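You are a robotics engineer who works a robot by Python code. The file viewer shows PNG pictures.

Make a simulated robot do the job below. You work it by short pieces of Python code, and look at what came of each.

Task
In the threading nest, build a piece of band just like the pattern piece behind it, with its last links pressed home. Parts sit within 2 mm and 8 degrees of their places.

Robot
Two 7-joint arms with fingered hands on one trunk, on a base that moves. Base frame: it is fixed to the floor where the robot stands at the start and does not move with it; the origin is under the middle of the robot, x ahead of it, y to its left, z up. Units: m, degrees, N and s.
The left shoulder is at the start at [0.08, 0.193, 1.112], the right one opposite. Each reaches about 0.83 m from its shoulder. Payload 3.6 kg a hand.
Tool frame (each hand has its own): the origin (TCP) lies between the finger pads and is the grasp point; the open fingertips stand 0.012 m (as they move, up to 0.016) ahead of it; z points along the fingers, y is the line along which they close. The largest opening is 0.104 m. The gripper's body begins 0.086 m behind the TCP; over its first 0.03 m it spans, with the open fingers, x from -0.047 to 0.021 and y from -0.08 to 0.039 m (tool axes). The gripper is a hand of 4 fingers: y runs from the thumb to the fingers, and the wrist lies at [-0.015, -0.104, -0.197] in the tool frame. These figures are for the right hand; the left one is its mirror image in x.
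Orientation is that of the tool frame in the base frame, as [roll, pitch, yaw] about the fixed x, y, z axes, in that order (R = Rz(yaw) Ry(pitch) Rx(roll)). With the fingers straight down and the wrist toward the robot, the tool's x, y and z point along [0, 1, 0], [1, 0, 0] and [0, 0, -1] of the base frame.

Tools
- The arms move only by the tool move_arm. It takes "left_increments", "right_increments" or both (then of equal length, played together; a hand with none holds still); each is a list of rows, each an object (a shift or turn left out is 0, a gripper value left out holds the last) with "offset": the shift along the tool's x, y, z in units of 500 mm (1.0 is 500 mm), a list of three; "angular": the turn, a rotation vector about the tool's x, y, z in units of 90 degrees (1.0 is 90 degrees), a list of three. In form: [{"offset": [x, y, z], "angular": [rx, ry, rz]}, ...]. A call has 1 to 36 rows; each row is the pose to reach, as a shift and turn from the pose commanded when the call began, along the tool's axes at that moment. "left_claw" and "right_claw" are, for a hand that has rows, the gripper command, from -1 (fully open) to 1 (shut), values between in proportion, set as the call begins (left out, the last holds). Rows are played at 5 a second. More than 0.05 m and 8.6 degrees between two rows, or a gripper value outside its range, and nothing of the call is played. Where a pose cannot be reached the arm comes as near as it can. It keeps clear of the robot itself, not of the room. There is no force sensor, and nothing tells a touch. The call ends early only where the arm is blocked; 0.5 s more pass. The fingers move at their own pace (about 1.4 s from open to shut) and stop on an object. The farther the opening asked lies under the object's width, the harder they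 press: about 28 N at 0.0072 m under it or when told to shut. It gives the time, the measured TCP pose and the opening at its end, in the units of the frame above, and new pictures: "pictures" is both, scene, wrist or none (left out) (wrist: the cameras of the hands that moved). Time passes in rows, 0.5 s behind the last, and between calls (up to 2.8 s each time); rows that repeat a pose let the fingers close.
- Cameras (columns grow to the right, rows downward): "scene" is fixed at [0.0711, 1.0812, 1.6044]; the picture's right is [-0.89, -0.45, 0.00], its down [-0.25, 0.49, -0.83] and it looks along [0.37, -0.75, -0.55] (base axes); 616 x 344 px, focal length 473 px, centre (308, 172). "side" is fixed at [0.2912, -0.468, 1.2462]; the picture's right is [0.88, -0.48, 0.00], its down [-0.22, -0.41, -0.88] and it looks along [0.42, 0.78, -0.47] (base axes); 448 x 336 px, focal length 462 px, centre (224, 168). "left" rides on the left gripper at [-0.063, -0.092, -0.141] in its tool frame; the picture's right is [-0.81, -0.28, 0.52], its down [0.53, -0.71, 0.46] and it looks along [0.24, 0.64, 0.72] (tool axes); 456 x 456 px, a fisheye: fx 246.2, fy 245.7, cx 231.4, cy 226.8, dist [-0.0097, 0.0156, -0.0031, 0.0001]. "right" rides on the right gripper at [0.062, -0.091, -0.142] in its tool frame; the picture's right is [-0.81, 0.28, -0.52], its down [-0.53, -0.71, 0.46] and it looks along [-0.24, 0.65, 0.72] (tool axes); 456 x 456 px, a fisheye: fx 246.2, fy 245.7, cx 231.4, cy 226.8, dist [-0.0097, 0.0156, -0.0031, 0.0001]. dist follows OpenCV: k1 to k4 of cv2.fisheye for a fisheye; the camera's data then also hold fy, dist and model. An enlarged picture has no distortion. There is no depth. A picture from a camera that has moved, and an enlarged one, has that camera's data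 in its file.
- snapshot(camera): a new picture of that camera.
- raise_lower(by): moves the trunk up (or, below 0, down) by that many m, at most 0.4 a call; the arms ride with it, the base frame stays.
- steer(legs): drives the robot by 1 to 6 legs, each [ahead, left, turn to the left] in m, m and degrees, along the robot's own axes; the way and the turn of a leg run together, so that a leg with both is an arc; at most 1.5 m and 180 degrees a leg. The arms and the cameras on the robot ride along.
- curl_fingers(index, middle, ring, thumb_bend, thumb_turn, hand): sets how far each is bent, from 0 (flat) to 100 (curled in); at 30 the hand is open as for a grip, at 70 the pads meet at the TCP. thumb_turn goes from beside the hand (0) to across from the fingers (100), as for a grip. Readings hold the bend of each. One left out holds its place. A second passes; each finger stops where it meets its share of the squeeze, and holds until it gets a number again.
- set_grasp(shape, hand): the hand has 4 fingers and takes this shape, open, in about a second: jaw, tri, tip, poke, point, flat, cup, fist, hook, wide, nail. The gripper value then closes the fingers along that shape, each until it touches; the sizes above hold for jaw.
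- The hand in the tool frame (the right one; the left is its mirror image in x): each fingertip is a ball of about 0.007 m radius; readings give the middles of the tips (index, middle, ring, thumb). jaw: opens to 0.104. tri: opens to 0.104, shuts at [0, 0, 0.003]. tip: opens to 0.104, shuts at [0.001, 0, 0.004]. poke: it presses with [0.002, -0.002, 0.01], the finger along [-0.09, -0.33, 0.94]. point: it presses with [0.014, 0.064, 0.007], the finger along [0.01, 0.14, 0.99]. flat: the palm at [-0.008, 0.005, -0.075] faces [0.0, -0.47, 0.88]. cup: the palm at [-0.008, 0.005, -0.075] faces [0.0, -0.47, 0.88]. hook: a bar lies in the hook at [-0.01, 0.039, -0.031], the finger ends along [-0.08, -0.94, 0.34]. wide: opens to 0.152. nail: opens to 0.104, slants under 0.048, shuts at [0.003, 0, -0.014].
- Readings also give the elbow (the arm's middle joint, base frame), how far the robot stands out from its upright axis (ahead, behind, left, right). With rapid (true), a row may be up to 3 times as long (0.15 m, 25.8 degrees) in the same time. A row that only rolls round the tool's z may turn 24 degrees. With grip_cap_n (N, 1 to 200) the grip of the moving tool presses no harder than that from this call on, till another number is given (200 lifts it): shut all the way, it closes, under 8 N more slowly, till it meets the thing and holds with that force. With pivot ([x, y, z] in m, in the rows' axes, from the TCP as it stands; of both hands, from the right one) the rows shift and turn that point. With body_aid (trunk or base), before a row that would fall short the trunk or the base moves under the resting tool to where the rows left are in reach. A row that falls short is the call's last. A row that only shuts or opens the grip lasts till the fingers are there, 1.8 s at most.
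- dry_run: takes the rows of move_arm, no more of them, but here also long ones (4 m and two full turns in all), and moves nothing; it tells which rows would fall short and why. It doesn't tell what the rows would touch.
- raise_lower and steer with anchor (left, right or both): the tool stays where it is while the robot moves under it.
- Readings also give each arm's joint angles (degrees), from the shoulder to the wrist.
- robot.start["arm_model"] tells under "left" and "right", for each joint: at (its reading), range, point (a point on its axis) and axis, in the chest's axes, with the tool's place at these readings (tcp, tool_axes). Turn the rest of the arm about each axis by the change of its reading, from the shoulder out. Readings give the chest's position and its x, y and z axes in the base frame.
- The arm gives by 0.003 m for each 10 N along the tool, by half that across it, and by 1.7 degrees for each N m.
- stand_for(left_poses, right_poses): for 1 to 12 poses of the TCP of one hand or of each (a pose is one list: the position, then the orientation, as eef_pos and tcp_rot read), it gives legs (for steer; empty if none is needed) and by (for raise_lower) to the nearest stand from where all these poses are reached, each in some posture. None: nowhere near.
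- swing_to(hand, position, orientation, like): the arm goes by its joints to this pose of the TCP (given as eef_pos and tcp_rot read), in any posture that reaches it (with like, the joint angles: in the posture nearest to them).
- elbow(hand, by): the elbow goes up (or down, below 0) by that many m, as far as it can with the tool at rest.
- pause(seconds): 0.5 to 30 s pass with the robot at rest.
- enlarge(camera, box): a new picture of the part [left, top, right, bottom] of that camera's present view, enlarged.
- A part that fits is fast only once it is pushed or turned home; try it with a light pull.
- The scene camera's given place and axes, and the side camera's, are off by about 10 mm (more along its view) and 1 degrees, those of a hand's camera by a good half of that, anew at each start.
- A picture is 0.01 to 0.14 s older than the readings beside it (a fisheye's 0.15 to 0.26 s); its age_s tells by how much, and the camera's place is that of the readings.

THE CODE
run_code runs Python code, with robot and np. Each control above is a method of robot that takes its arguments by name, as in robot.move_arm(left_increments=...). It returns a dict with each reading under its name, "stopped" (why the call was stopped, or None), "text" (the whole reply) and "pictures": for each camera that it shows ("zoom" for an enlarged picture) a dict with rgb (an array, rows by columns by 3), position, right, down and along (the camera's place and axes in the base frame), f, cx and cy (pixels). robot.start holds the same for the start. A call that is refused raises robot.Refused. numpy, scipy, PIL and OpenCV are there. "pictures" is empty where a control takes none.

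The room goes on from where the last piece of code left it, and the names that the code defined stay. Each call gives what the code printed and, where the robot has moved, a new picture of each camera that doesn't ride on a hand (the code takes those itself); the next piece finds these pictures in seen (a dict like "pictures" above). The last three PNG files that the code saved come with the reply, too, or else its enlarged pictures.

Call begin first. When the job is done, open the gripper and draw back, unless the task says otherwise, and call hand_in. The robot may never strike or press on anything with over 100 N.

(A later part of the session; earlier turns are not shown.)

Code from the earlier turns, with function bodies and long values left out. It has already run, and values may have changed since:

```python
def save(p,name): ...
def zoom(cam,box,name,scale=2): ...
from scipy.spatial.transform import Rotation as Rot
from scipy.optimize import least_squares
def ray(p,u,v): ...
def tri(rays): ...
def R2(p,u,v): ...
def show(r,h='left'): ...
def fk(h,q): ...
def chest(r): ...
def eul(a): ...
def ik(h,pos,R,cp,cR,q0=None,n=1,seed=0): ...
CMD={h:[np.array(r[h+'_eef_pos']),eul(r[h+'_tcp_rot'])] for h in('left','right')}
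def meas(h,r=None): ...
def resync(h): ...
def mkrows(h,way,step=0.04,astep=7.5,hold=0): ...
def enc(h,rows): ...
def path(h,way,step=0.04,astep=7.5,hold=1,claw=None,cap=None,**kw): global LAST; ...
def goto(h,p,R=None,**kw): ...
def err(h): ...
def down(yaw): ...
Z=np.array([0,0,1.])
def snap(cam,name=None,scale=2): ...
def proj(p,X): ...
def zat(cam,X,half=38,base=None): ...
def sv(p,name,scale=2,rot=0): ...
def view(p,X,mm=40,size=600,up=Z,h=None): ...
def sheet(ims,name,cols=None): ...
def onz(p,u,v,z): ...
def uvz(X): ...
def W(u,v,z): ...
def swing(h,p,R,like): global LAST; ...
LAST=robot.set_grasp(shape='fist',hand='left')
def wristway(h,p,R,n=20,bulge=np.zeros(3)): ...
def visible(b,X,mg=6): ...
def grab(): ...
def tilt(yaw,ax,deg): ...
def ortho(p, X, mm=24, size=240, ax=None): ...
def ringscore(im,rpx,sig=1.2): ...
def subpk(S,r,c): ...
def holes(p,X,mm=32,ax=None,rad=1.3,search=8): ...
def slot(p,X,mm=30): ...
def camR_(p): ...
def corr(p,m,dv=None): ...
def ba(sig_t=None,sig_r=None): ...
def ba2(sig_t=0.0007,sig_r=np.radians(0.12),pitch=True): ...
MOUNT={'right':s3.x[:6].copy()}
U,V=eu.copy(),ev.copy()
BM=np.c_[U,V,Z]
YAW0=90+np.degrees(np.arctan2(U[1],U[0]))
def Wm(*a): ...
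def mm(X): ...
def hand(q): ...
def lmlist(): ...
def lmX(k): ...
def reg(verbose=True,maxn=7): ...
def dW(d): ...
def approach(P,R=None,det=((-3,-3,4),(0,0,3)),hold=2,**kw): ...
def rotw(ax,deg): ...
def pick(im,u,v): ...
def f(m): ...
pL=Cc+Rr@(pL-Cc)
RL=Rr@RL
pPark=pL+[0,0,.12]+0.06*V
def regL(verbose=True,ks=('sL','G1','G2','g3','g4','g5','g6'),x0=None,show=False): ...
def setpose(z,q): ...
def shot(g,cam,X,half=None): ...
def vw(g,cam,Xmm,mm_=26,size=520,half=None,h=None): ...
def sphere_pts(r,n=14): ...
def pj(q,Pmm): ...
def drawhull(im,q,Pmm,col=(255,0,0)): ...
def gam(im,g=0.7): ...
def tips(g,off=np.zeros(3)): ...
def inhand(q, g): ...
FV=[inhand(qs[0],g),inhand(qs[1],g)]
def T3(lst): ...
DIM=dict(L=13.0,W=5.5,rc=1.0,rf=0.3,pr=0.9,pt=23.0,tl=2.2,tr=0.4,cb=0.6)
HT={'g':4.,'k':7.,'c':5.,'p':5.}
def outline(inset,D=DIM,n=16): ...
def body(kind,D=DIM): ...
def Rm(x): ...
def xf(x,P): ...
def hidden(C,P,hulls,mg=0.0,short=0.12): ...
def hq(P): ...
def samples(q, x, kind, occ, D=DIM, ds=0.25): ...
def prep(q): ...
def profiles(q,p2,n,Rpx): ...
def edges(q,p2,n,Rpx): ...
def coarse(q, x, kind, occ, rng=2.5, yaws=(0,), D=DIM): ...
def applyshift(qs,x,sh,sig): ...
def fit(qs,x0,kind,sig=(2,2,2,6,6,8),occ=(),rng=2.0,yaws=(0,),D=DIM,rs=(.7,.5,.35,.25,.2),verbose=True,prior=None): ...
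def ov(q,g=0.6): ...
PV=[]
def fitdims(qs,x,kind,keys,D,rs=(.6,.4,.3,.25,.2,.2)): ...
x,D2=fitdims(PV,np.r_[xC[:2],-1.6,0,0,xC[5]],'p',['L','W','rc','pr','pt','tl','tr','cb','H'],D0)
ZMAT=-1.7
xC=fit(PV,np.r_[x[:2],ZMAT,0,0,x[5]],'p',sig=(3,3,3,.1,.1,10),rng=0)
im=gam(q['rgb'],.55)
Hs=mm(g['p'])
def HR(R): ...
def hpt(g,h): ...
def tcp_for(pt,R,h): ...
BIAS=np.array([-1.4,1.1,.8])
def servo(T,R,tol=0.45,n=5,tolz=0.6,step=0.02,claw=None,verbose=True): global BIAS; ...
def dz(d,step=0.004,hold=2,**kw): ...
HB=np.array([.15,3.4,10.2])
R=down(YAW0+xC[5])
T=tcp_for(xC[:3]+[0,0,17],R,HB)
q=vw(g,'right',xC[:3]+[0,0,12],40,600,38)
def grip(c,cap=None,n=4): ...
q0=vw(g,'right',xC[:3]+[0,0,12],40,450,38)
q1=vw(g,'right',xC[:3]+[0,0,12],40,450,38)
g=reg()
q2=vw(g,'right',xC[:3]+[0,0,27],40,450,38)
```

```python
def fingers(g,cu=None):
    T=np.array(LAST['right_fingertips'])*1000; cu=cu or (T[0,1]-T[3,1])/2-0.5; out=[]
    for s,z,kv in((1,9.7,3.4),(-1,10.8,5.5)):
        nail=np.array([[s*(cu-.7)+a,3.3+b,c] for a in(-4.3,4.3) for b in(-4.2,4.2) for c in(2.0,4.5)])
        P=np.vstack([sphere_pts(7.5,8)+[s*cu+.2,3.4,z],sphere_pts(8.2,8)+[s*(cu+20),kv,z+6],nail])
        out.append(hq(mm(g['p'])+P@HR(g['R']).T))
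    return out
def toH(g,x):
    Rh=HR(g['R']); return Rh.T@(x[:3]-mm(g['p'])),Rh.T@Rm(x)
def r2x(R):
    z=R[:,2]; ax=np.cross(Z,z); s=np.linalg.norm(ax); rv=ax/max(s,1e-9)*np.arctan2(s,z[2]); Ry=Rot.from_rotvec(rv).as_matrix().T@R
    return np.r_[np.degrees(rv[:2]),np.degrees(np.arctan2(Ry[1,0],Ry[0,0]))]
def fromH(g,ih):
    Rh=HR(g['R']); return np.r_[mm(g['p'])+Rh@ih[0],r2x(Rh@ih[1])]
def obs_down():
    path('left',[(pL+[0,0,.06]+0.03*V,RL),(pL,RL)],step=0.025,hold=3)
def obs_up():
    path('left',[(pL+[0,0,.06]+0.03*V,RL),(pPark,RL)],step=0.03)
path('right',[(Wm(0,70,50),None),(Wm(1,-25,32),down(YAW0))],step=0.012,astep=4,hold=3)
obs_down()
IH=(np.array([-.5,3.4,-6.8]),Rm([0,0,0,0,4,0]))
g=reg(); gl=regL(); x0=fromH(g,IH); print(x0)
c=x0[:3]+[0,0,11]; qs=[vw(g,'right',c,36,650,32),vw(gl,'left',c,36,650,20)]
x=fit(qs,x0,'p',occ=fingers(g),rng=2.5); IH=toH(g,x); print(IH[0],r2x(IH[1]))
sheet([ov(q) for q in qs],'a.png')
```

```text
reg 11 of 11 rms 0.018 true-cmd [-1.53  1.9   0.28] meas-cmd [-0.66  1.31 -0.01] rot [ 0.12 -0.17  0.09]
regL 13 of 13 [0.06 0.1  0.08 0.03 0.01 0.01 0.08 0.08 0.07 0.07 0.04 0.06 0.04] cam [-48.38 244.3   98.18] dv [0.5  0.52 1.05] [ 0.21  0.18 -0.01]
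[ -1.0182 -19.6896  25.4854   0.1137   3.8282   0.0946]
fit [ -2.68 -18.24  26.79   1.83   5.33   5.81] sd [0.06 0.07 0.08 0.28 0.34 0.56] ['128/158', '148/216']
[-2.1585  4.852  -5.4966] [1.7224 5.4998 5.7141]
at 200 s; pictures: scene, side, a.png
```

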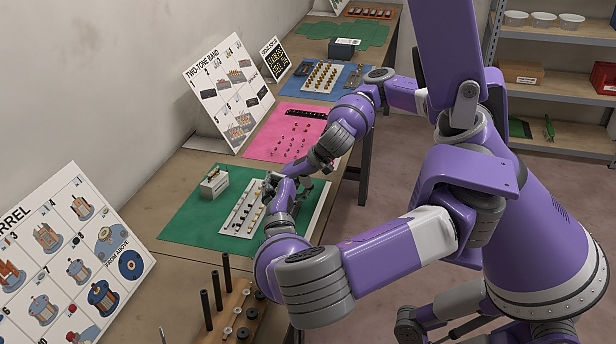

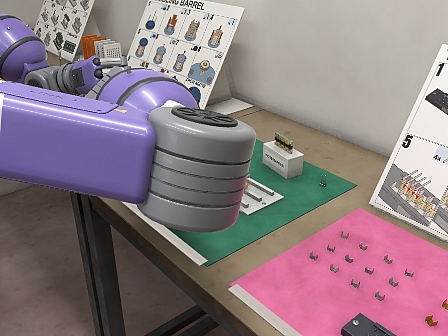

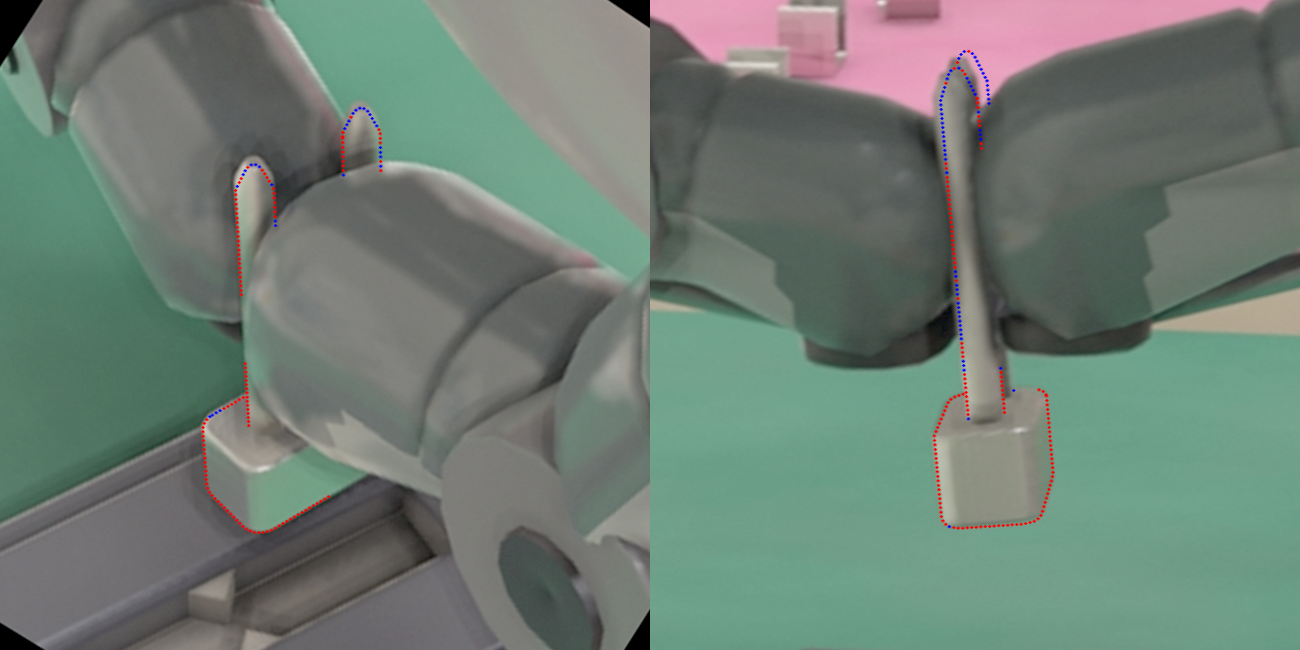

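```python
def fitdims(qs,x,kind,keys,D,occ=(),rs=(1.0,.8,.6,.4,.3,.25,.2,.2)):
    D=dict(D); x=np.array(x,float); d0=np.array([D[k] for k in keys])
    for R in rs:
        data=[]
        for q in qs:
            Pl,n,bi,idx,sc=samples(q,x,kind,list(occ),D); p2=pj(q,xf(x,Pl)); off,w=edges(q,p2,n,max(3,int(R*sc))); data.append((q,Pl,n,p2+off[:,None]*n,w,sc,bi,idx))
        def f(y):
            D2=dict(D,**dict(zip(keys,y[6:]))); B=body(kind,D2); r=[]
            for q,Pl,n,t,w,sc,bi,idx in data:
                P=Pl.copy()
                for j,b in enumerate(B):
                    m=bi==j; P[m]=b[idx[m,0].astype(int)]*(1-idx[m,2:])+b[idx[m,1].astype(int)]*idx[m,2:]
                r.append(((pj(q,xf(y[:6],P))-t)*n).sum(1)/sc*w/0.1)
            return np.r_[np.concatenate(r),(y[6:]-d0)/0.3]
        s=least_squares(f,np.r_[x,[D[k] for k in keys]],loss='cauchy',f_scale=max(R*2.5,.7)); x=s.x[:6]; D.update(zip(keys,s.x[6:]))
    print(x.round(2),{k:round(float(D[k]),2) for k in keys}); return x,D
x1,D3=fitdims(qs,x+[0,0,0,0,1,0],'p',['pt','cb','H','tl'],dict(DIM,H=5.5,pt=25.1,cb=.4),fingers(g))
x=fit(qs,x1,'p',occ=fingers(g),rng=0,D=D3,rs=(.3,.2))
sheet([ov(q)[30:560,150:450] for q in qs],'a.png')
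```

```text
[ -2.75 -18.21  26.79   2.68   6.91   5.97] {'pt': 24.75, 'cb': 0.52, 'H': 5.32, 'tl': 1.41}
fit [ -2.75 -18.21  26.79   2.67   6.91   5.98] sd [0.04 0.06 0.05 0.23 0.21 0.42] ['153/162', '185/216']
at 200 s; pictures: a.png
```

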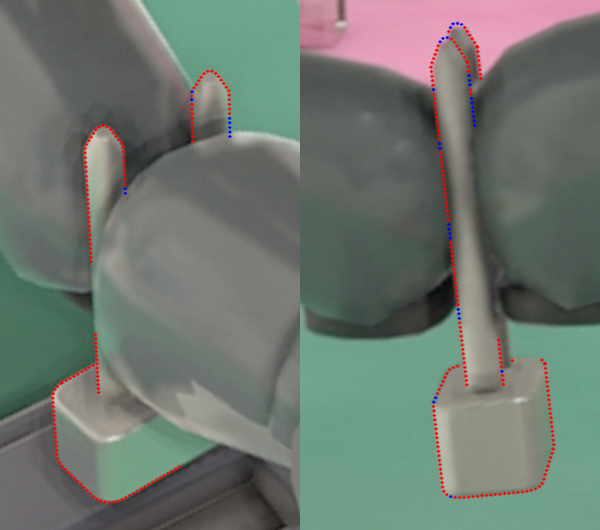

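```python
DIM.update(cb=.52,tl=1.5,pt=24.75); HT['p']=5.3; IH=toH(g,x)
RS=(1.0,.8,.6,.45,.35,.25,.2)
def measure(kind,rng=0,occ=(),sig=(1,1,1,4,4,4),rs=(.6,.45,.35,.25,.2),verbose=True):
    global IH,g,gl,qs
    g=reg(False); gl=regL(False); x0=fromH(g,IH)
    if kind=='p': c=x0[:3]+[0,0,10]; qs=[vw(g,'right',c,36,650,32),vw(gl,'left',c,36,650,20)]
    else: c=x0[:3]+[0,0,1]; qs=[vw(g,'right',c,26,560,26),vw(gl,'left',c,26,560,15)]
    x=fit(qs,x0,kind,sig=sig,occ=fingers(g)+list(occ),rng=rng,rs=rs,verbose=verbose); IH=toH(g,x)
    return x
def correct(x,tgt,rot=True,gain=1.0,step=0.004,zhold=False):
    # move the hand so that the part goes from x to tgt
    dR=Rm(tgt)@Rm(x).T if rot else np.eye(3)
    p=mm(g['p']); d=np.array(tgt[:3])+dR@(p-x[:3])-p; d=d*gain
    if zhold: d[2]=0
    goto('right',CMD['right'][0]+dW(d),BM@dR@BM.T@CMD['right'][1],step=step,astep=2.5,hold=2)
def align(kind,tgt,n=6,tol=0.35,tolr=1.0,occ=()):
    tgt=np.array(tgt,float)
    for i in range(n):
        x=measure(kind,occ=occ); e=tgt-x
        if np.hypot(*e[:2])<tol and abs(e[2])<0.8 and np.abs(e[3:]).max()<tolr: print('aligned'); break
        if i<n-1: correct(x,tgt,rot=np.abs(e[3:]).max()>tolr*.8,gain=0.9,zhold=abs(e[2])<.6)
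    return x
correct(x,np.array([0,-21,20,0,0,0.]))
x=align('p',[0,-21,14.3,0,0,0])
sheet([ov(q) for q in qs],'a.png')
```

```text
fit [ -0.93 -20.9   19.53   0.28   0.08   0.1 ] sd [0.05 0.07 0.06 0.25 0.19 0.41] ['152/161', '179/213']
fit [  0.41 -21.33  15.04   0.14   0.11   0.04] sd [0.05 0.08 0.06 0.29 0.19 0.43] ['147/160', '182/213']
fit [  0.37 -21.24  13.96   0.23   0.11  -0.01] sd [0.05 0.07 0.05 0.27 0.19 0.45] ['151/161', '176/213']
fit [  0.4  -21.2   13.96   0.29   0.15   0.06] sd [0.05 0.07 0.05 0.25 0.19 0.43] ['157/162', '178/214']
fit [  0.1  -20.25  15.06   0.2    0.08   0.06] sd [0.05 0.07 0.06 0.27 0.19 0.44] ['154/160', '183/213']
fit [ -0.51 -21.37  13.66   0.23   0.13   0.03] sd [0.05 0.07 0.06 0.27 0.2  0.44] ['148/160', '182/213']
at 206 s; pictures: scene, side, a.png
```

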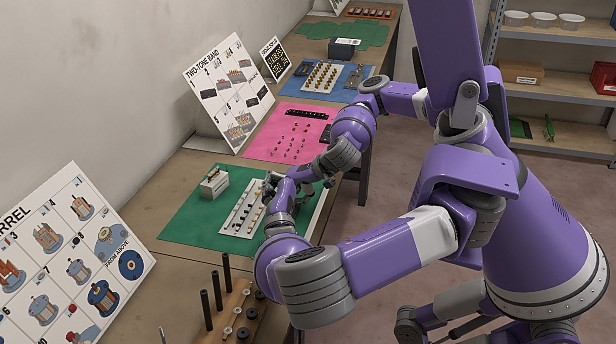

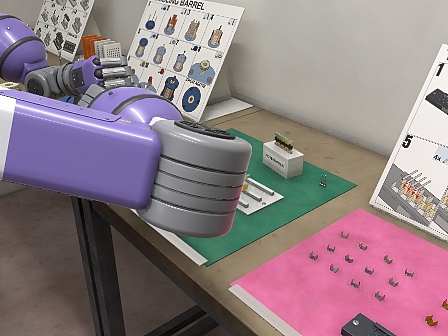

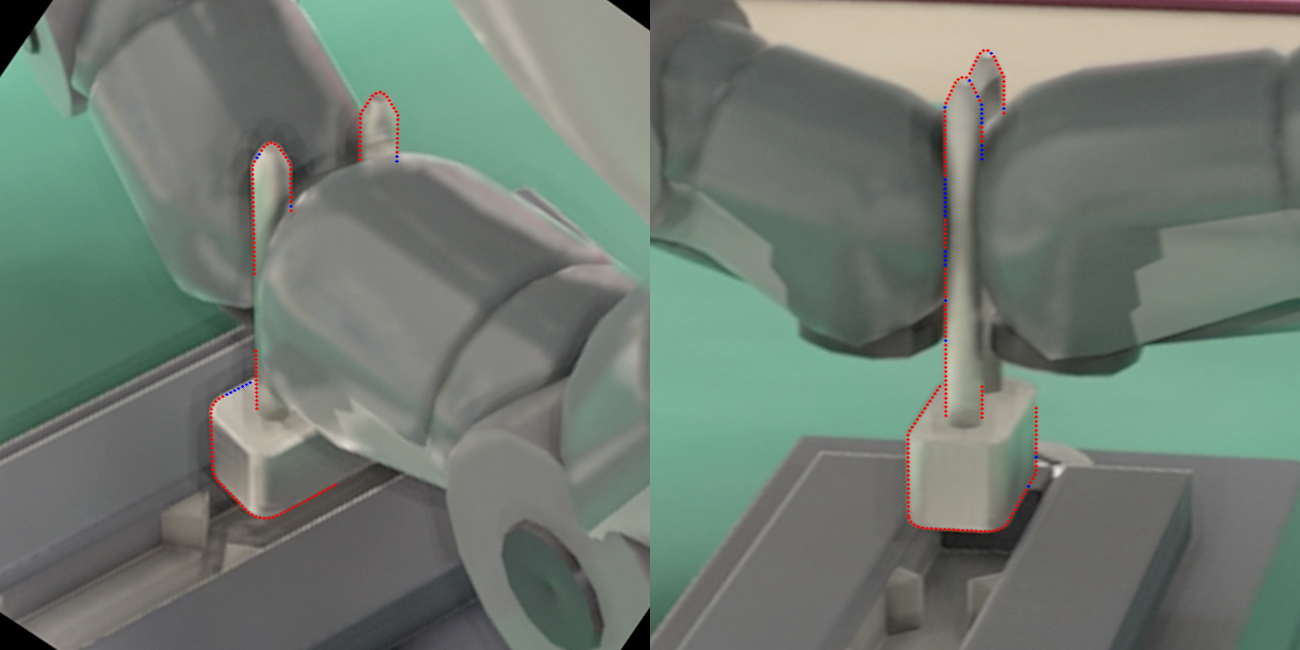

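```python
def boxh(u,v,z): return hq(np.array([[a,b,c] for a in u for b in v for c in z],float))
NEST=[boxh((3.1,11),(-33,33),(0,12)),boxh((-11,-3.1),(-33,33),(0,12)),boxh((-3,3),(28.1,33),(0,11.5)),boxh((-3,3),(-33,-28.1),(0,11.5))]
for i in range(5):
    dz(-1); x=measure('p',occ=NEST); print('   hand',mm(g['p']).round(2),'IH',IH[0].round(2))
sheet([ov(q) for q in qs],'a.png')
```

```text
fit [ -0.08 -20.86  12.82   0.27   0.15   0.03] sd [0.05 0.07 0.05 0.27 0.2  0.44] ['154/161', '182/213']
   hand [  0.96 -25.66  18.8 ] IH [-2.22  4.93 -5.54]
fit [ -0.08 -20.87  11.7    0.29   0.13   0.03] sd [0.05 0.07 0.06 0.26 0.2  0.47] ['141/144', '158/199']
   hand [  0.9  -25.65  17.71] IH [-2.16  4.91 -5.57]
fit [ -0.41 -20.85  11.19  -0.66  -1.19   0.09] sd [0.07 0.1  0.06 0.34 0.25 0.58] ['116/134', '147/193']
   hand [  0.56 -25.59  17.3 ] IH [-2.16  4.88 -5.68]
fit [ -0.46 -20.98  10.03   3.    -0.71  -0.06] sd [0.07 0.09 0.06 0.31 0.23 0.55] ['143/157', '145/191']
   hand [  0.37 -26.59  15.66] IH [-2.05  5.74 -5.17]
fit [ -0.44 -20.92   9.24   4.15  -0.69   0.28] sd [0.09 0.12 0.12 0.41 0.29 0.79] ['112/129', '117/171']
   hand [  0.29 -26.78  14.76] IH [-1.95  5.99 -5.06]
at 209 s; pictures: scene, side, a.png
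```

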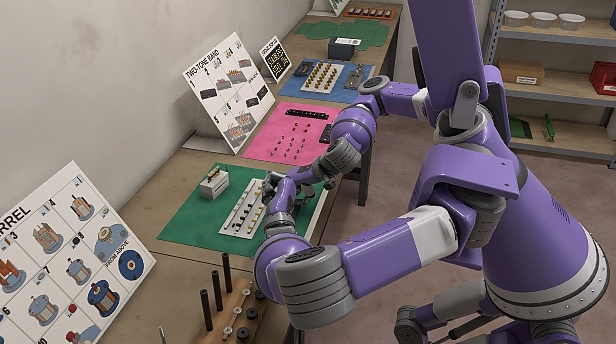

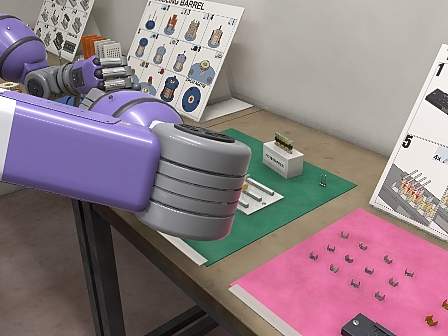

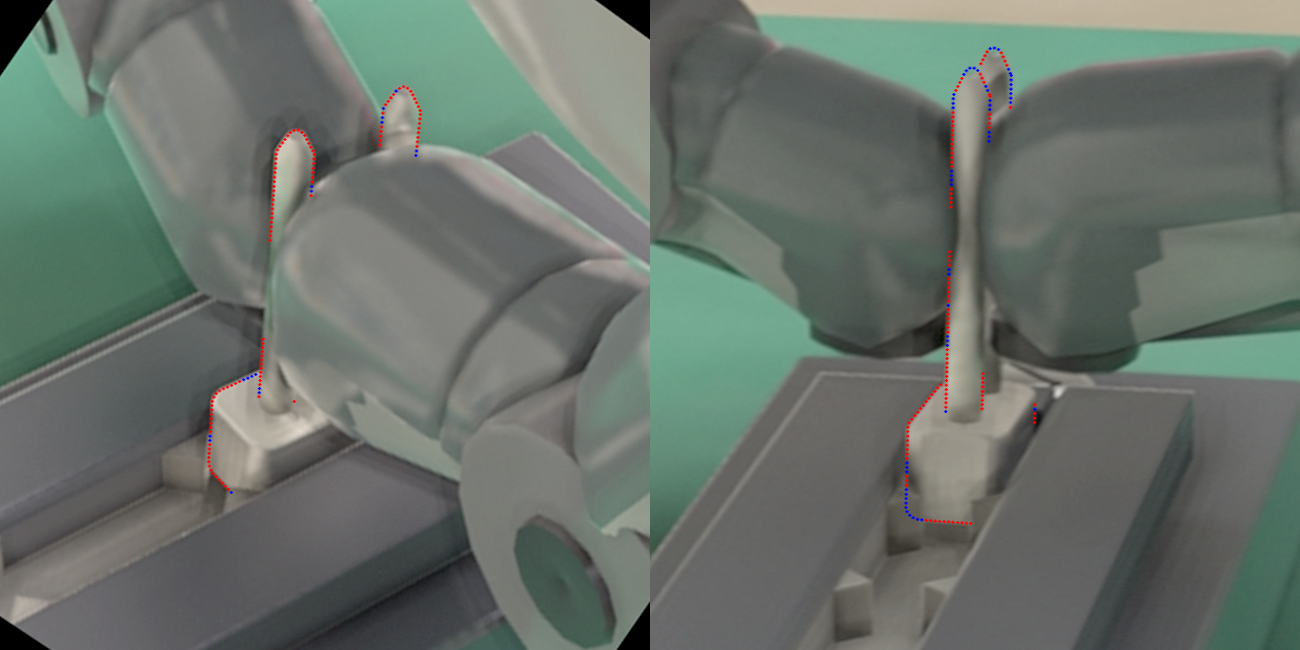

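```python
goto('right',CMD['right'][0]+dW([.2,.8,-.6]),hold=2); x=measure('p',occ=NEST); print('   hand',mm(g['p']).round(2),'IH',IH[0].round(2))
grip(0.92,5); grip(0.8,5)
x=measure('p',occ=NEST,sig=(1,1,1,3,3,3),rs=RS)
sheet([ov(q) for q in qs],'a.png')
```

```text
fit [ -0.08 -20.28   9.03   2.21   0.37   0.65] sd [0.08 0.09 0.07 0.31 0.24 0.62] ['121/130', '132/175']
   hand [  0.98 -25.67  14.41] IH [-2.23  5.5  -4.9 ]
w 0.0048 [0.004, 0.0091, -0.0138] [0.002, -0.0099, -0.0153] [75.0, 94.0, 95.0, 50.0, 100.0]
w 0.0107 [0.0034, 0.0131, -0.0142] [0.0029, -0.0133, -0.0144] [74.0, 93.0, 95.0, 50.0, 100.0]
fit [ -0.05 -20.8    8.27   0.19   0.11   1.39] sd [0.07 0.08 0.06 0.26 0.21 0.41] ['243/245', '242/301']
at 213 s; pictures: scene, side, a.png
```

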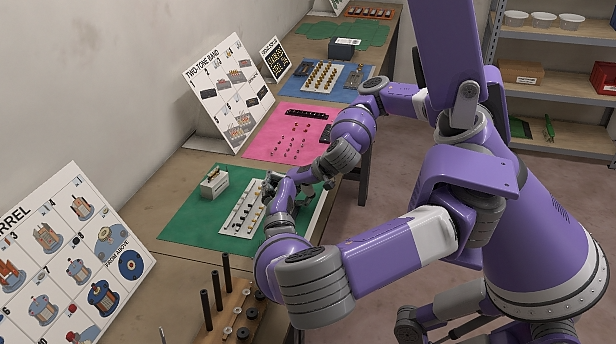

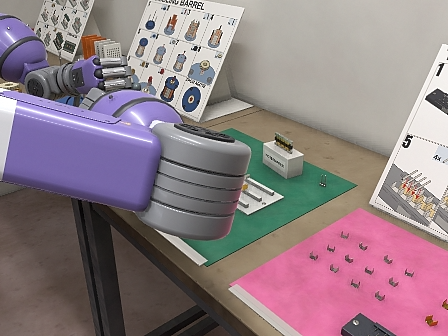

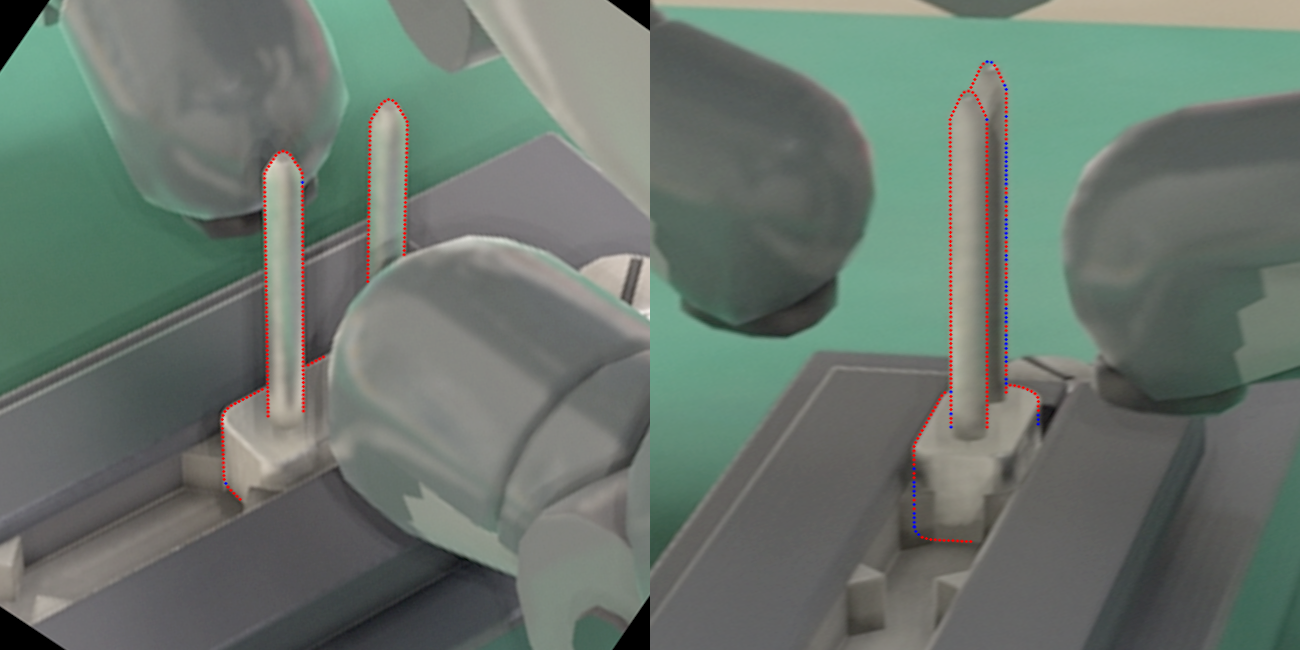

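```python
SEAT={-21:x.copy()}
dz(32,step=0.008)
pFar=pL+0.16*Z+0.17*V
obs_up(); goto('left',pFar,RL,step=0.03); print(LAST['left_joint angles'])
def noreg():
    b=snap('right'); bc=corr(b,MOUNT['right']); p,R=hand(bc); p2=CMD['right'][0]+dW(BIAS); bc['position']=bc['position']+p2-p
    return {'b':b,'p':p2,'R':R,'bc':bc}
def seepin(x0,rng=3,yaws=(0,),sz=0.6):
    global g,qs
    g=noreg(); qs=[vw(g,'right',x0[:3]+np.array([0,0,11]),40,640,36)]
    return fit(qs,x0,'p',sig=(3,3,sz,.2,.2,10),occ=fingers(g),rng=rng,yaws=yaws,rs=RS)
xB=np.array([-18,153,ZMAT,0,0,25.]); R=down(YAW0+25)
path('right',[(Wm(0,40,60),down(YAW0)),(Wm(tcp_for(xB[:3]+[0,0,17],R,HB)+[0,0,40]),R)],step=0.025,hold=3)
xB=seepin(xB,6,(-8,-4,0,4,8))
sheet([ov(qs[0]),g['b']],'a.png')
```

```text
[-10.6, 98.6, 36.3, 113.9, -143.4, -43.9, 164.5]
fit [-18.85 152.59  -1.47   0.29   0.05  22.57] sd [0.37 0.07 0.62 0.16 0.21 0.52] ['295/298']
at 219 s; pictures: scene, side, a.png
```

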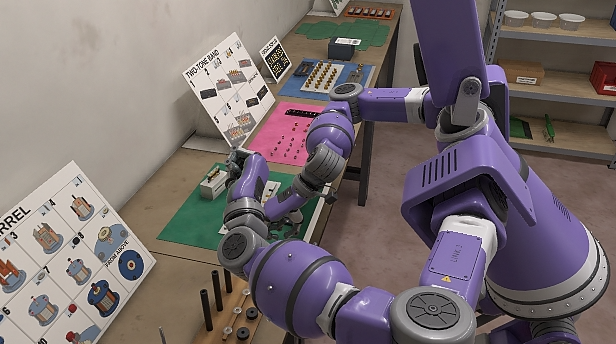

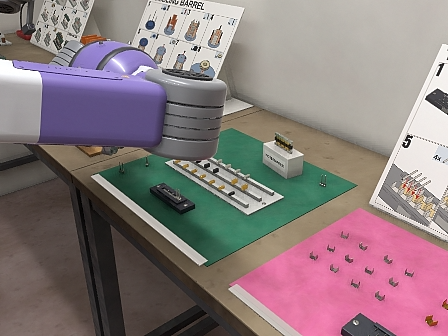

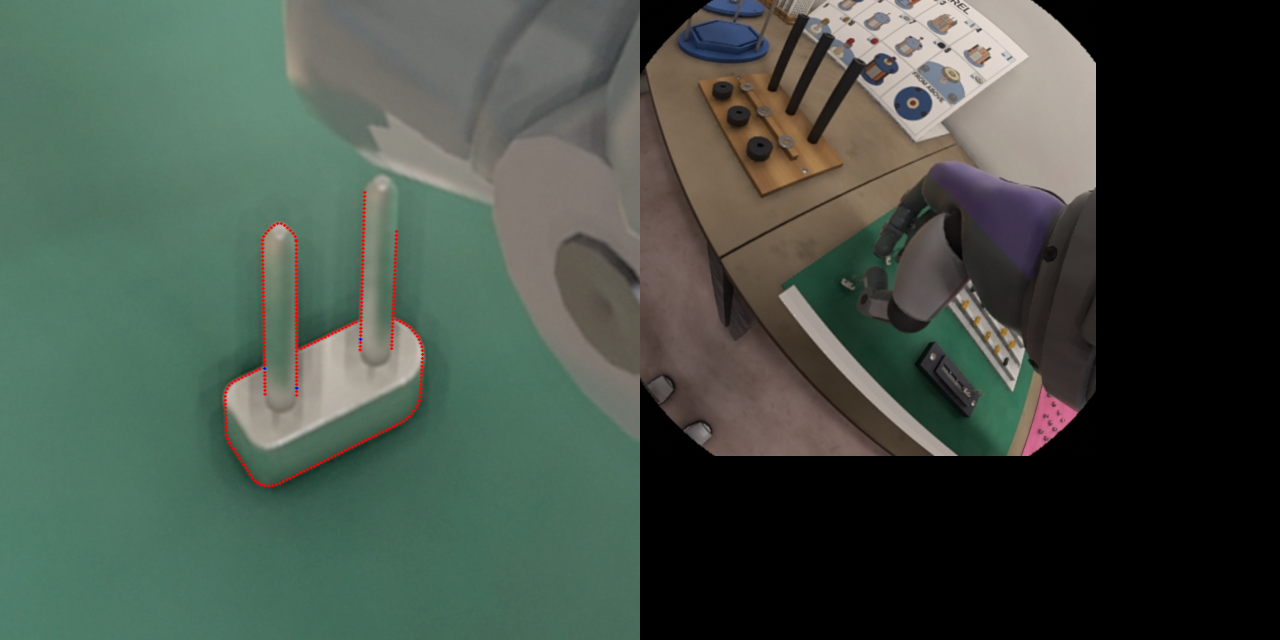

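```python
def down_to_pin(x,zg=17):
    R=down(YAW0+x[5])
    for h,n in((21,3),(8,2),(0,3)):
        for i in range(n):
            T=tcp_for(x[:3]+[0,0,zg+h],R,HB); e=T-mm(g['p'])
            if i and np.hypot(*e[:2])<.5 and abs(e[2])<.8: break
            goto('right',CMD['right'][0]+dW(e*(.9 if i else 1)),R,step=0.006,hold=2)
            x=seepin(np.r_[x[:2],ZMAT,0,0,x[5]],1.5)
        print('h',h,'err',(tcp_for(x[:3]+[0,0,zg+h],R,HB)-mm(g['p'])).round(2))
    return x
xB=down_to_pin(xB); a0=ov(qs[0])
sheet([a0],'a.png')
```

```text
fit [-17.96 152.12  -1.38  -0.03   0.03  22.09] sd [0.59 0.1  0.87 0.16 0.2  0.68] ['195/215']
fit [-18.28 152.34  -1.48   0.01   0.04  22.18] sd [0.46 0.08 0.68 0.15 0.2  0.64] ['208/230']
h 21 err [-0.23  0.17 -0.09]
fit [-18.12 152.34  -1.51  -0.07   0.03  22.18] sd [0.41 0.08 0.55 0.18 0.2  0.83] ['199/212']
h 8 err [ 0.17 -0.   -0.03]
fit [-18.25 152.25  -1.65  -0.08  -0.01  22.54] sd [0.37 0.08 0.47 0.19 0.19 0.69] ['237/247']
h 0 err [-0.14 -0.09 -0.14]
at 224 s; pictures: scene, side, a.png
```

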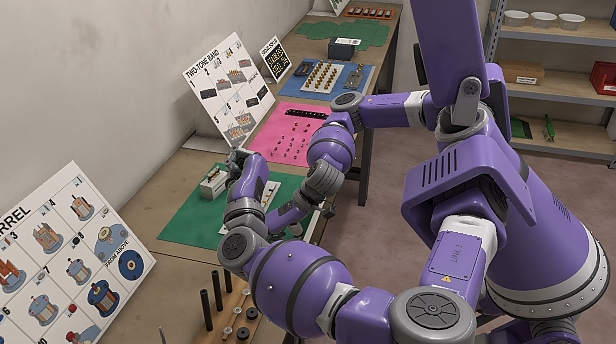

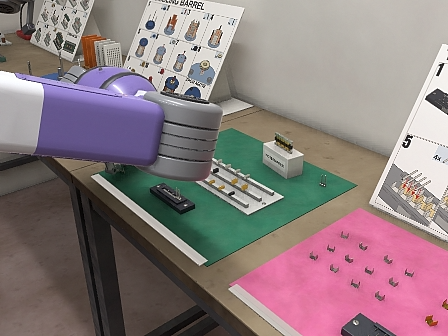

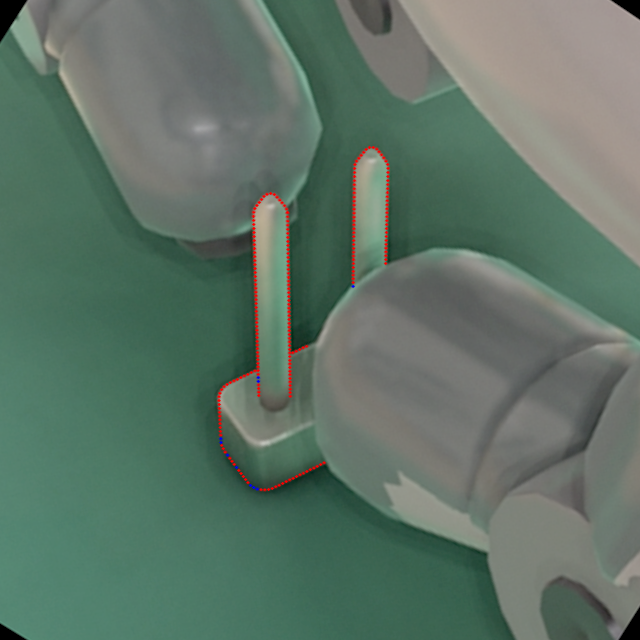

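```python
IHP=(np.array([-2.2,4.6,-5.6]),Rm([0,0,0,2,6.5,5.5]))
def carry_pin(vt,via):
    global IH
    grip(0.9,5); grip(1.0,5,6); dz(16,step=0.005); dz(28,step=0.012)
    IH=IHP; R=BM@IH[1].T@BM.T@down(YAW0); T=tcp_for([0,vt,40],R,IH[0])
    path('right',[(Wm(v),None) for v in via]+[(Wm(T+[1.4,-1.3,0]),R)],step=0.012,astep=4,hold=3)
    if np.linalg.norm(CMD['left'][0]-pL)>0.15: goto('left',pPark,RL,step=0.03)
    obs_down()
    return measure('p',rng=2.5,sig=(2,2,2,5,5,6),rs=RS)
def seatocc(): return [hq(xf(x,b)) for x in SEAT.values() for b in body('p')]
x=carry_pin(-7,[])
sheet([ov(q) for q in qs],'a.png'); print(IH[0],r2x(IH[1]))
```

```text
w 0.0057 [0.0042, 0.01, -0.0131] [0.0036, -0.0109, -0.0152] [74.0, 93.0, 95.0, 50.0, 100.0]
w 0.0 [0.0037, 0.0051, -0.0136] [0.0022, -0.0064, -0.0148] [76.0, 97.0, 99.0, 50.0, 100.0]
fit [ 0.16 -6.66 39.99 -0.53 -0.2   4.67] sd [0.09 0.36 0.07 0.95 0.3  0.54] ['49/134', '128/184']
[-1.8659  4.7103 -6.0785] [ 1.537   6.0409 10.081 ]
at 237 s; pictures: scene, side, a.png
```

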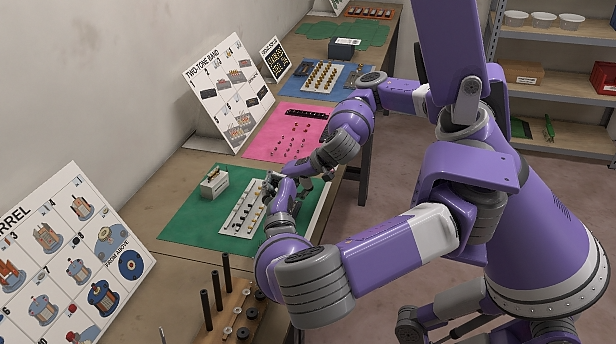

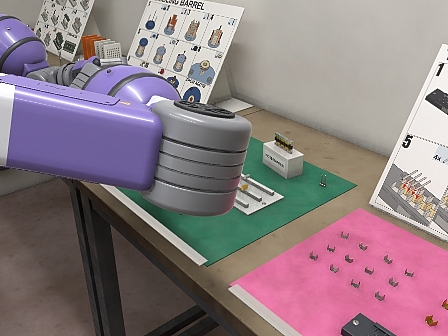

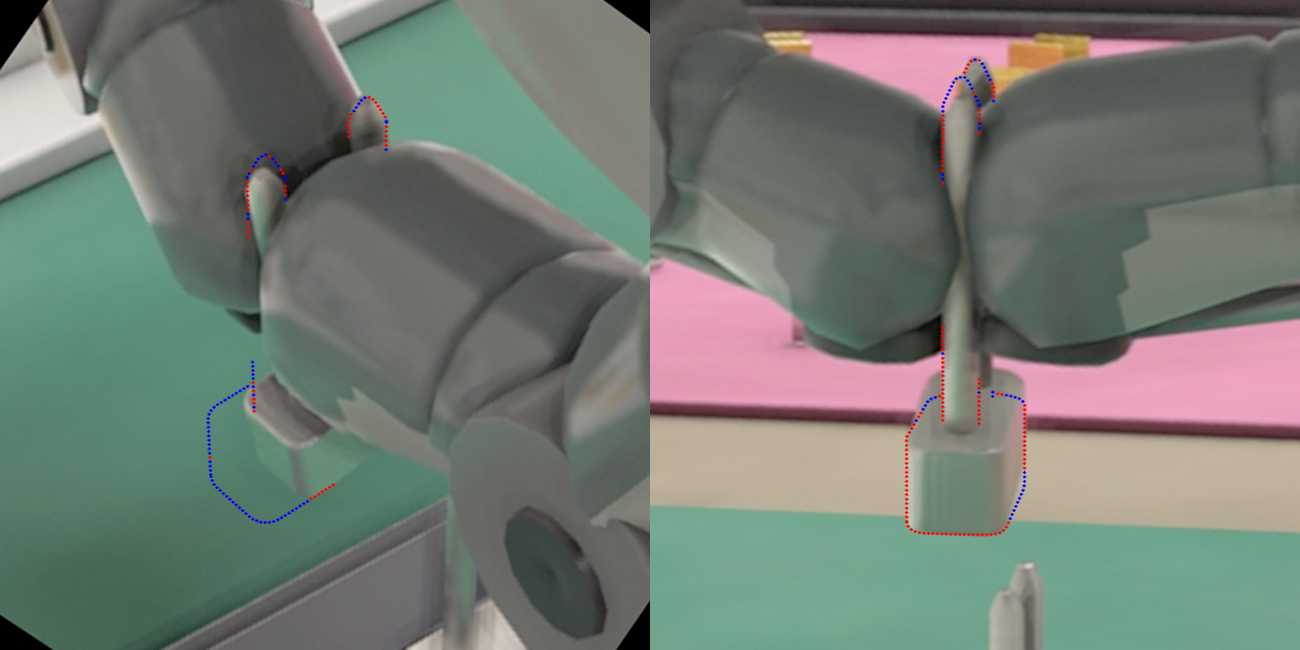

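```python
def score(qs): return sum(q['fit'][1].sum()-0.5*(~q['fit'][1]).sum() for q in qs)
def mfit(qs,x0,kind,occ,piv,tu=(-12,-8,-4,0,4,8),tv=(0,),ty=(0,),rng=1.5,sig=(2,2,2,8,6,6)):
    best=None
    for a in tu:
      for b in tv:
        for c in ty:
            R=Rm([0,0,0,a,b,c]); P=xf(x0,[piv])[0]; y=np.r_[P+R@(x0[:3]-P),r2x(R@Rm(x0))]
            y=fit(qs,y,kind,sig=sig,occ=occ,rng=rng,rs=(.8,.5,.35,.25),verbose=False); s=score(qs)
            if best is None or s>best[0]: best=(s,y)
    return fit(qs,best[1],kind,sig=sig,occ=occ,rng=0,rs=(.35,.25,.2))
x=mfit(qs,fromH(g,IHP),'p',fingers(g),[0,0,16]); IH=toH(g,x); print(IH[0],r2x(IH[1]))
sheet([ov(q)[30:600,150:450] for q in qs],'a.png')
```

```text
fit [  0.86 -10.26  40.12  -9.75  -2.08   4.14] sd [0.05 0.08 0.06 0.28 0.21 0.48] ['94/96', '148/160']
[-0.8337  1.1951 -6.1783] [-7.4684  3.2635  9.9932]
at 237 s; pictures: a.png
```

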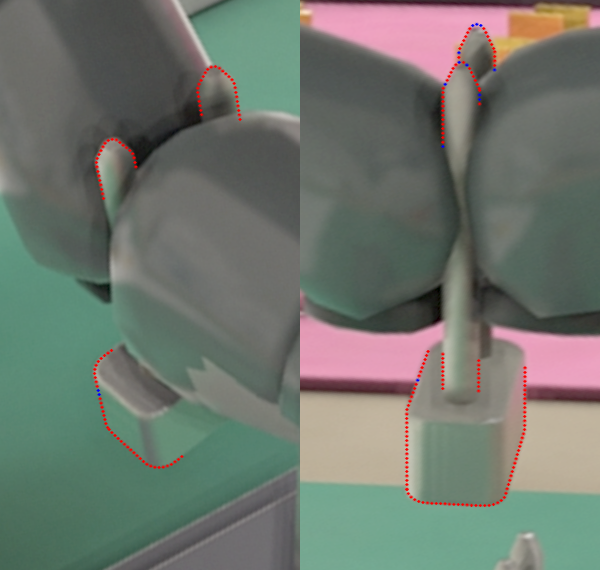

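```python
correct(x,np.array([0,-6,38,0,0,0.])); x=measure('p',occ=NEST+seatocc())
correct(x,np.array([0,-6.5,24,0,0,0.])); x=measure('p',occ=NEST+seatocc())
x=align('p',[0,-6.9,15.6,0,0,0],occ=NEST+seatocc(),tol=.4)
q=vw(gl,'left',x[:3]+[0,0,16],44,650,24)
sheet([ov(qs[0]),gam(q['rgb'])],'a.png')
```

```text
fit [-0.31 -7.41 37.61  0.11 -0.39  0.08] sd [0.05 0.07 0.06 0.23 0.21 0.46] ['90/96', '147/164']
fit [ 0.46 -6.43 23.96 -2.21 -0.03 -2.61] sd [0.05 0.07 0.06 0.26 0.22 0.49] ['86/95', '149/162']
fit [ 0.48 -6.49 23.94 -2.14 -0.02 -2.58] sd [0.05 0.07 0.06 0.25 0.21 0.47] ['89/95', '147/161']
fit [ 0.26 -7.12 16.92 -0.7   0.54 -1.47] sd [0.04 0.07 0.06 0.24 0.19 0.46] ['87/95', '155/167']
fit [ 0.21 -6.63 15.24 -0.26  0.11  0.15] sd [0.05 0.08 0.06 0.26 0.19 0.48] ['86/97', '152/167']
aligned
at 241 s; pictures: scene, side, a.png
```

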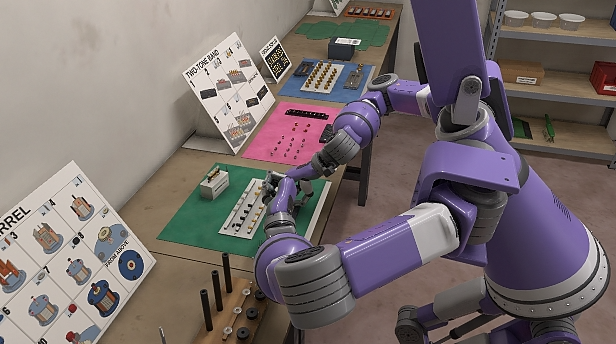

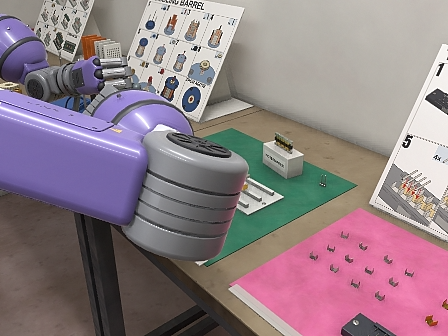

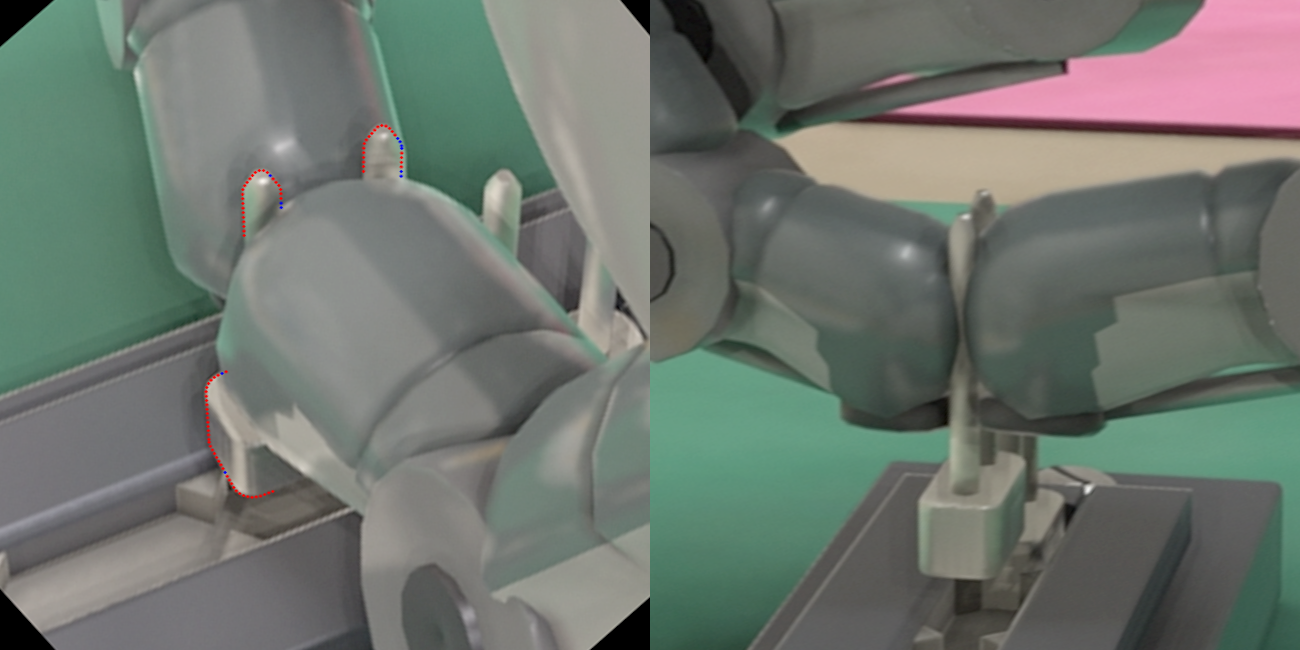

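```python
def lower_pin(zend=9.5,n=7):
    global x
    for i in range(n):
        if x[2]<zend: break
        dz(-min(1.5 if x[2]>13.5 else 1.0,max(x[2]-zend+.3,.7))); x=measure('p',occ=NEST+seatocc()); print('   hand',mm(g['p']).round(2),'IH',IH[0].round(2))
        if np.abs(x[3:5]).max()>5: break
lower_pin()
q=vw(gl,'left',x[:3]+[0,0,16],44,650,24)
sheet([ov(qs[0]),gam(q['rgb'])],'a.png')
```

```text
fit [-0.46 -6.5  13.9  -0.15  0.14  0.34] sd [0.05 0.08 0.06 0.26 0.2  0.45] ['88/98', '149/168']
   hand [-0.04 -8.55 19.68] IH [-0.97  0.94 -6.  ]
fit [-0.27 -6.94 12.76 -0.07 -0.29  1.4 ] sd [0.05 0.08 0.06 0.25 0.2  0.45] ['86/95', '150/168']
   hand [-0.22 -8.79 18.67] IH [-0.57  0.76 -6.12]
fit [-0.43 -6.64 11.76  0.55 -0.12  1.97] sd [0.05 0.08 0.06 0.26 0.2  0.51] ['89/96', '127/144']
   hand [-0.13 -8.69 17.39] IH [-0.83  0.97 -5.86]
fit [-0.24 -6.69 10.68  0.85 -0.51  1.77] sd [0.06 0.08 0.08 0.26 0.22 0.57] ['79/86', '116/139']
   hand [-0.12 -8.76 16.41] IH [-0.65  0.99 -5.98]
fit [-0.21 -6.74  9.34  0.8  -0.51  1.73] sd [0.07 0.09 0.09 0.27 0.23 0.64] ['74/83', '112/133']
   hand [-0.12 -8.79 15.08] IH [-0.63  0.97 -5.99]
at 245 s; pictures: scene, side, a.png
```

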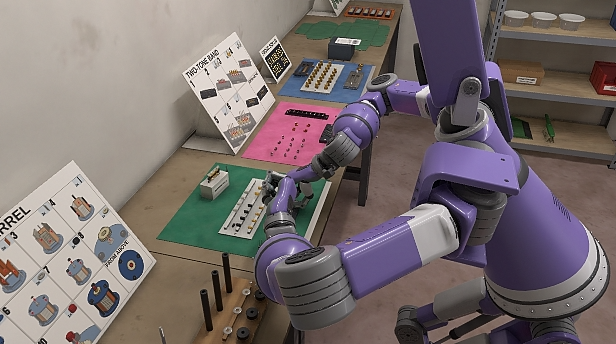

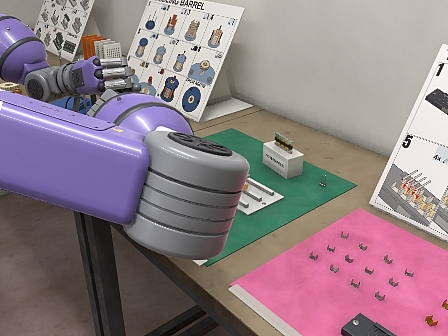

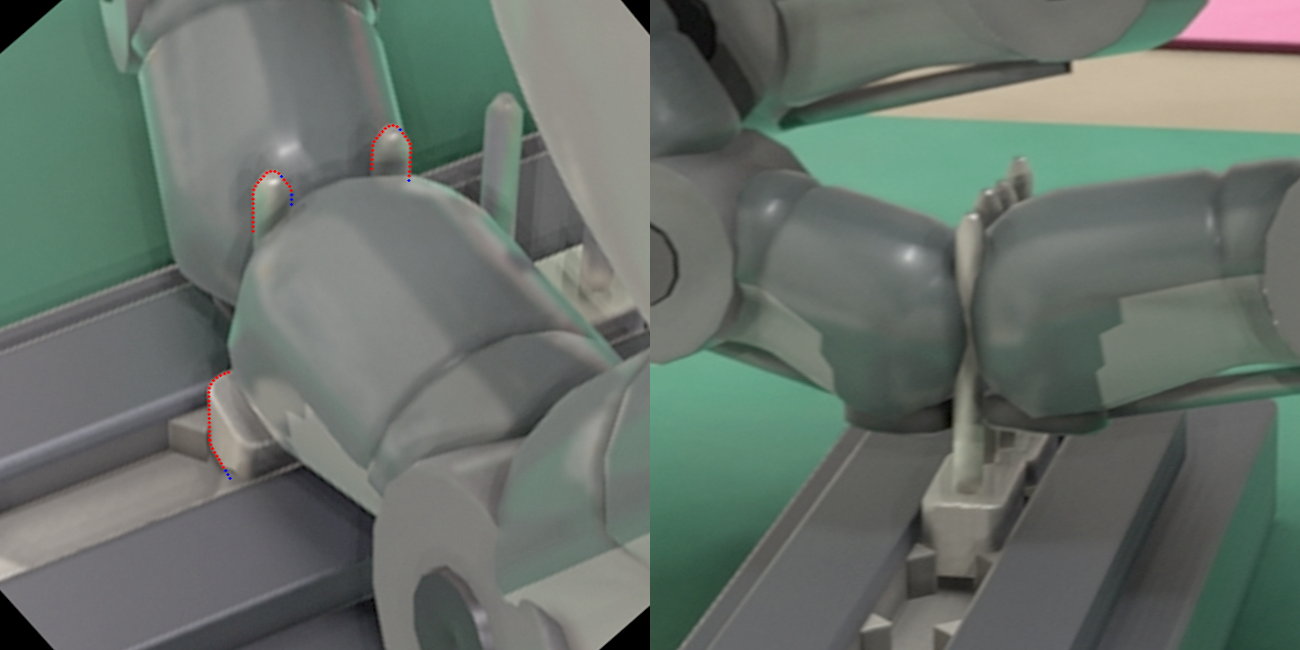

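```python
def check_seats(vs,show=True):
    global g,gl
    g=reg(False); gl=regL(False); out=[]
    for v in vs:
        x0=np.array([0,v+.2,8.3,0,0,0.]); c=x0[:3]+[0,0,12]; qq=[vw(g,'right',c,36,650,32),vw(gl,'left',c,36,650,20)]
        occ=NEST+fingers(g)+[hq(xf(np.array([0,w,8.3,0,0,0.]),b)) for w in vs if w!=v for b in body('p')]
        SEAT[v]=fit(qq,x0,'p',sig=(1,1,1,3,3,3),occ=occ,rng=0,rs=(.7,.5,.35,.25,.2))
    if show: sheet([gam(vw(g,'right',(0,0,20),75,700,60,h=560)['rgb']),gam(vw(gl,'left',(0,0,20),40,560,24)['rgb'])],'a.png')
def release_pin():
    grip(0.92,5,3); grip(0.85,5,2); dz(22,step=0.008); goto('right',Wm(12,-32,52),down(YAW0),step=0.012,hold=2)
release_pin(); check_seats([-21,-7])
```

```text
w 0.0044 [0.0044, 0.0092, -0.0132] [0.0012, -0.0093, -0.0159] [75.0, 93.0, 95.0, 50.0, 100.0]
w 0.0078 [0.0028, 0.0102, -0.0132] [0.0023, -0.0118, -0.0148] [74.0, 93.0, 95.0, 50.0, 100.0]
fit [ -0.04 -20.94   8.37  -0.02   0.07   1.07] sd [0.06 0.07 0.1  0.25 0.21 0.34] ['228/243', '158/184']
fit [-0.28 -6.53  8.36 -0.05  0.09  0.08] sd [0.05 0.06 0.08 0.21 0.17 0.28] ['235/246', '262/299']
at 249 s; pictures: scene, side, a.png
```

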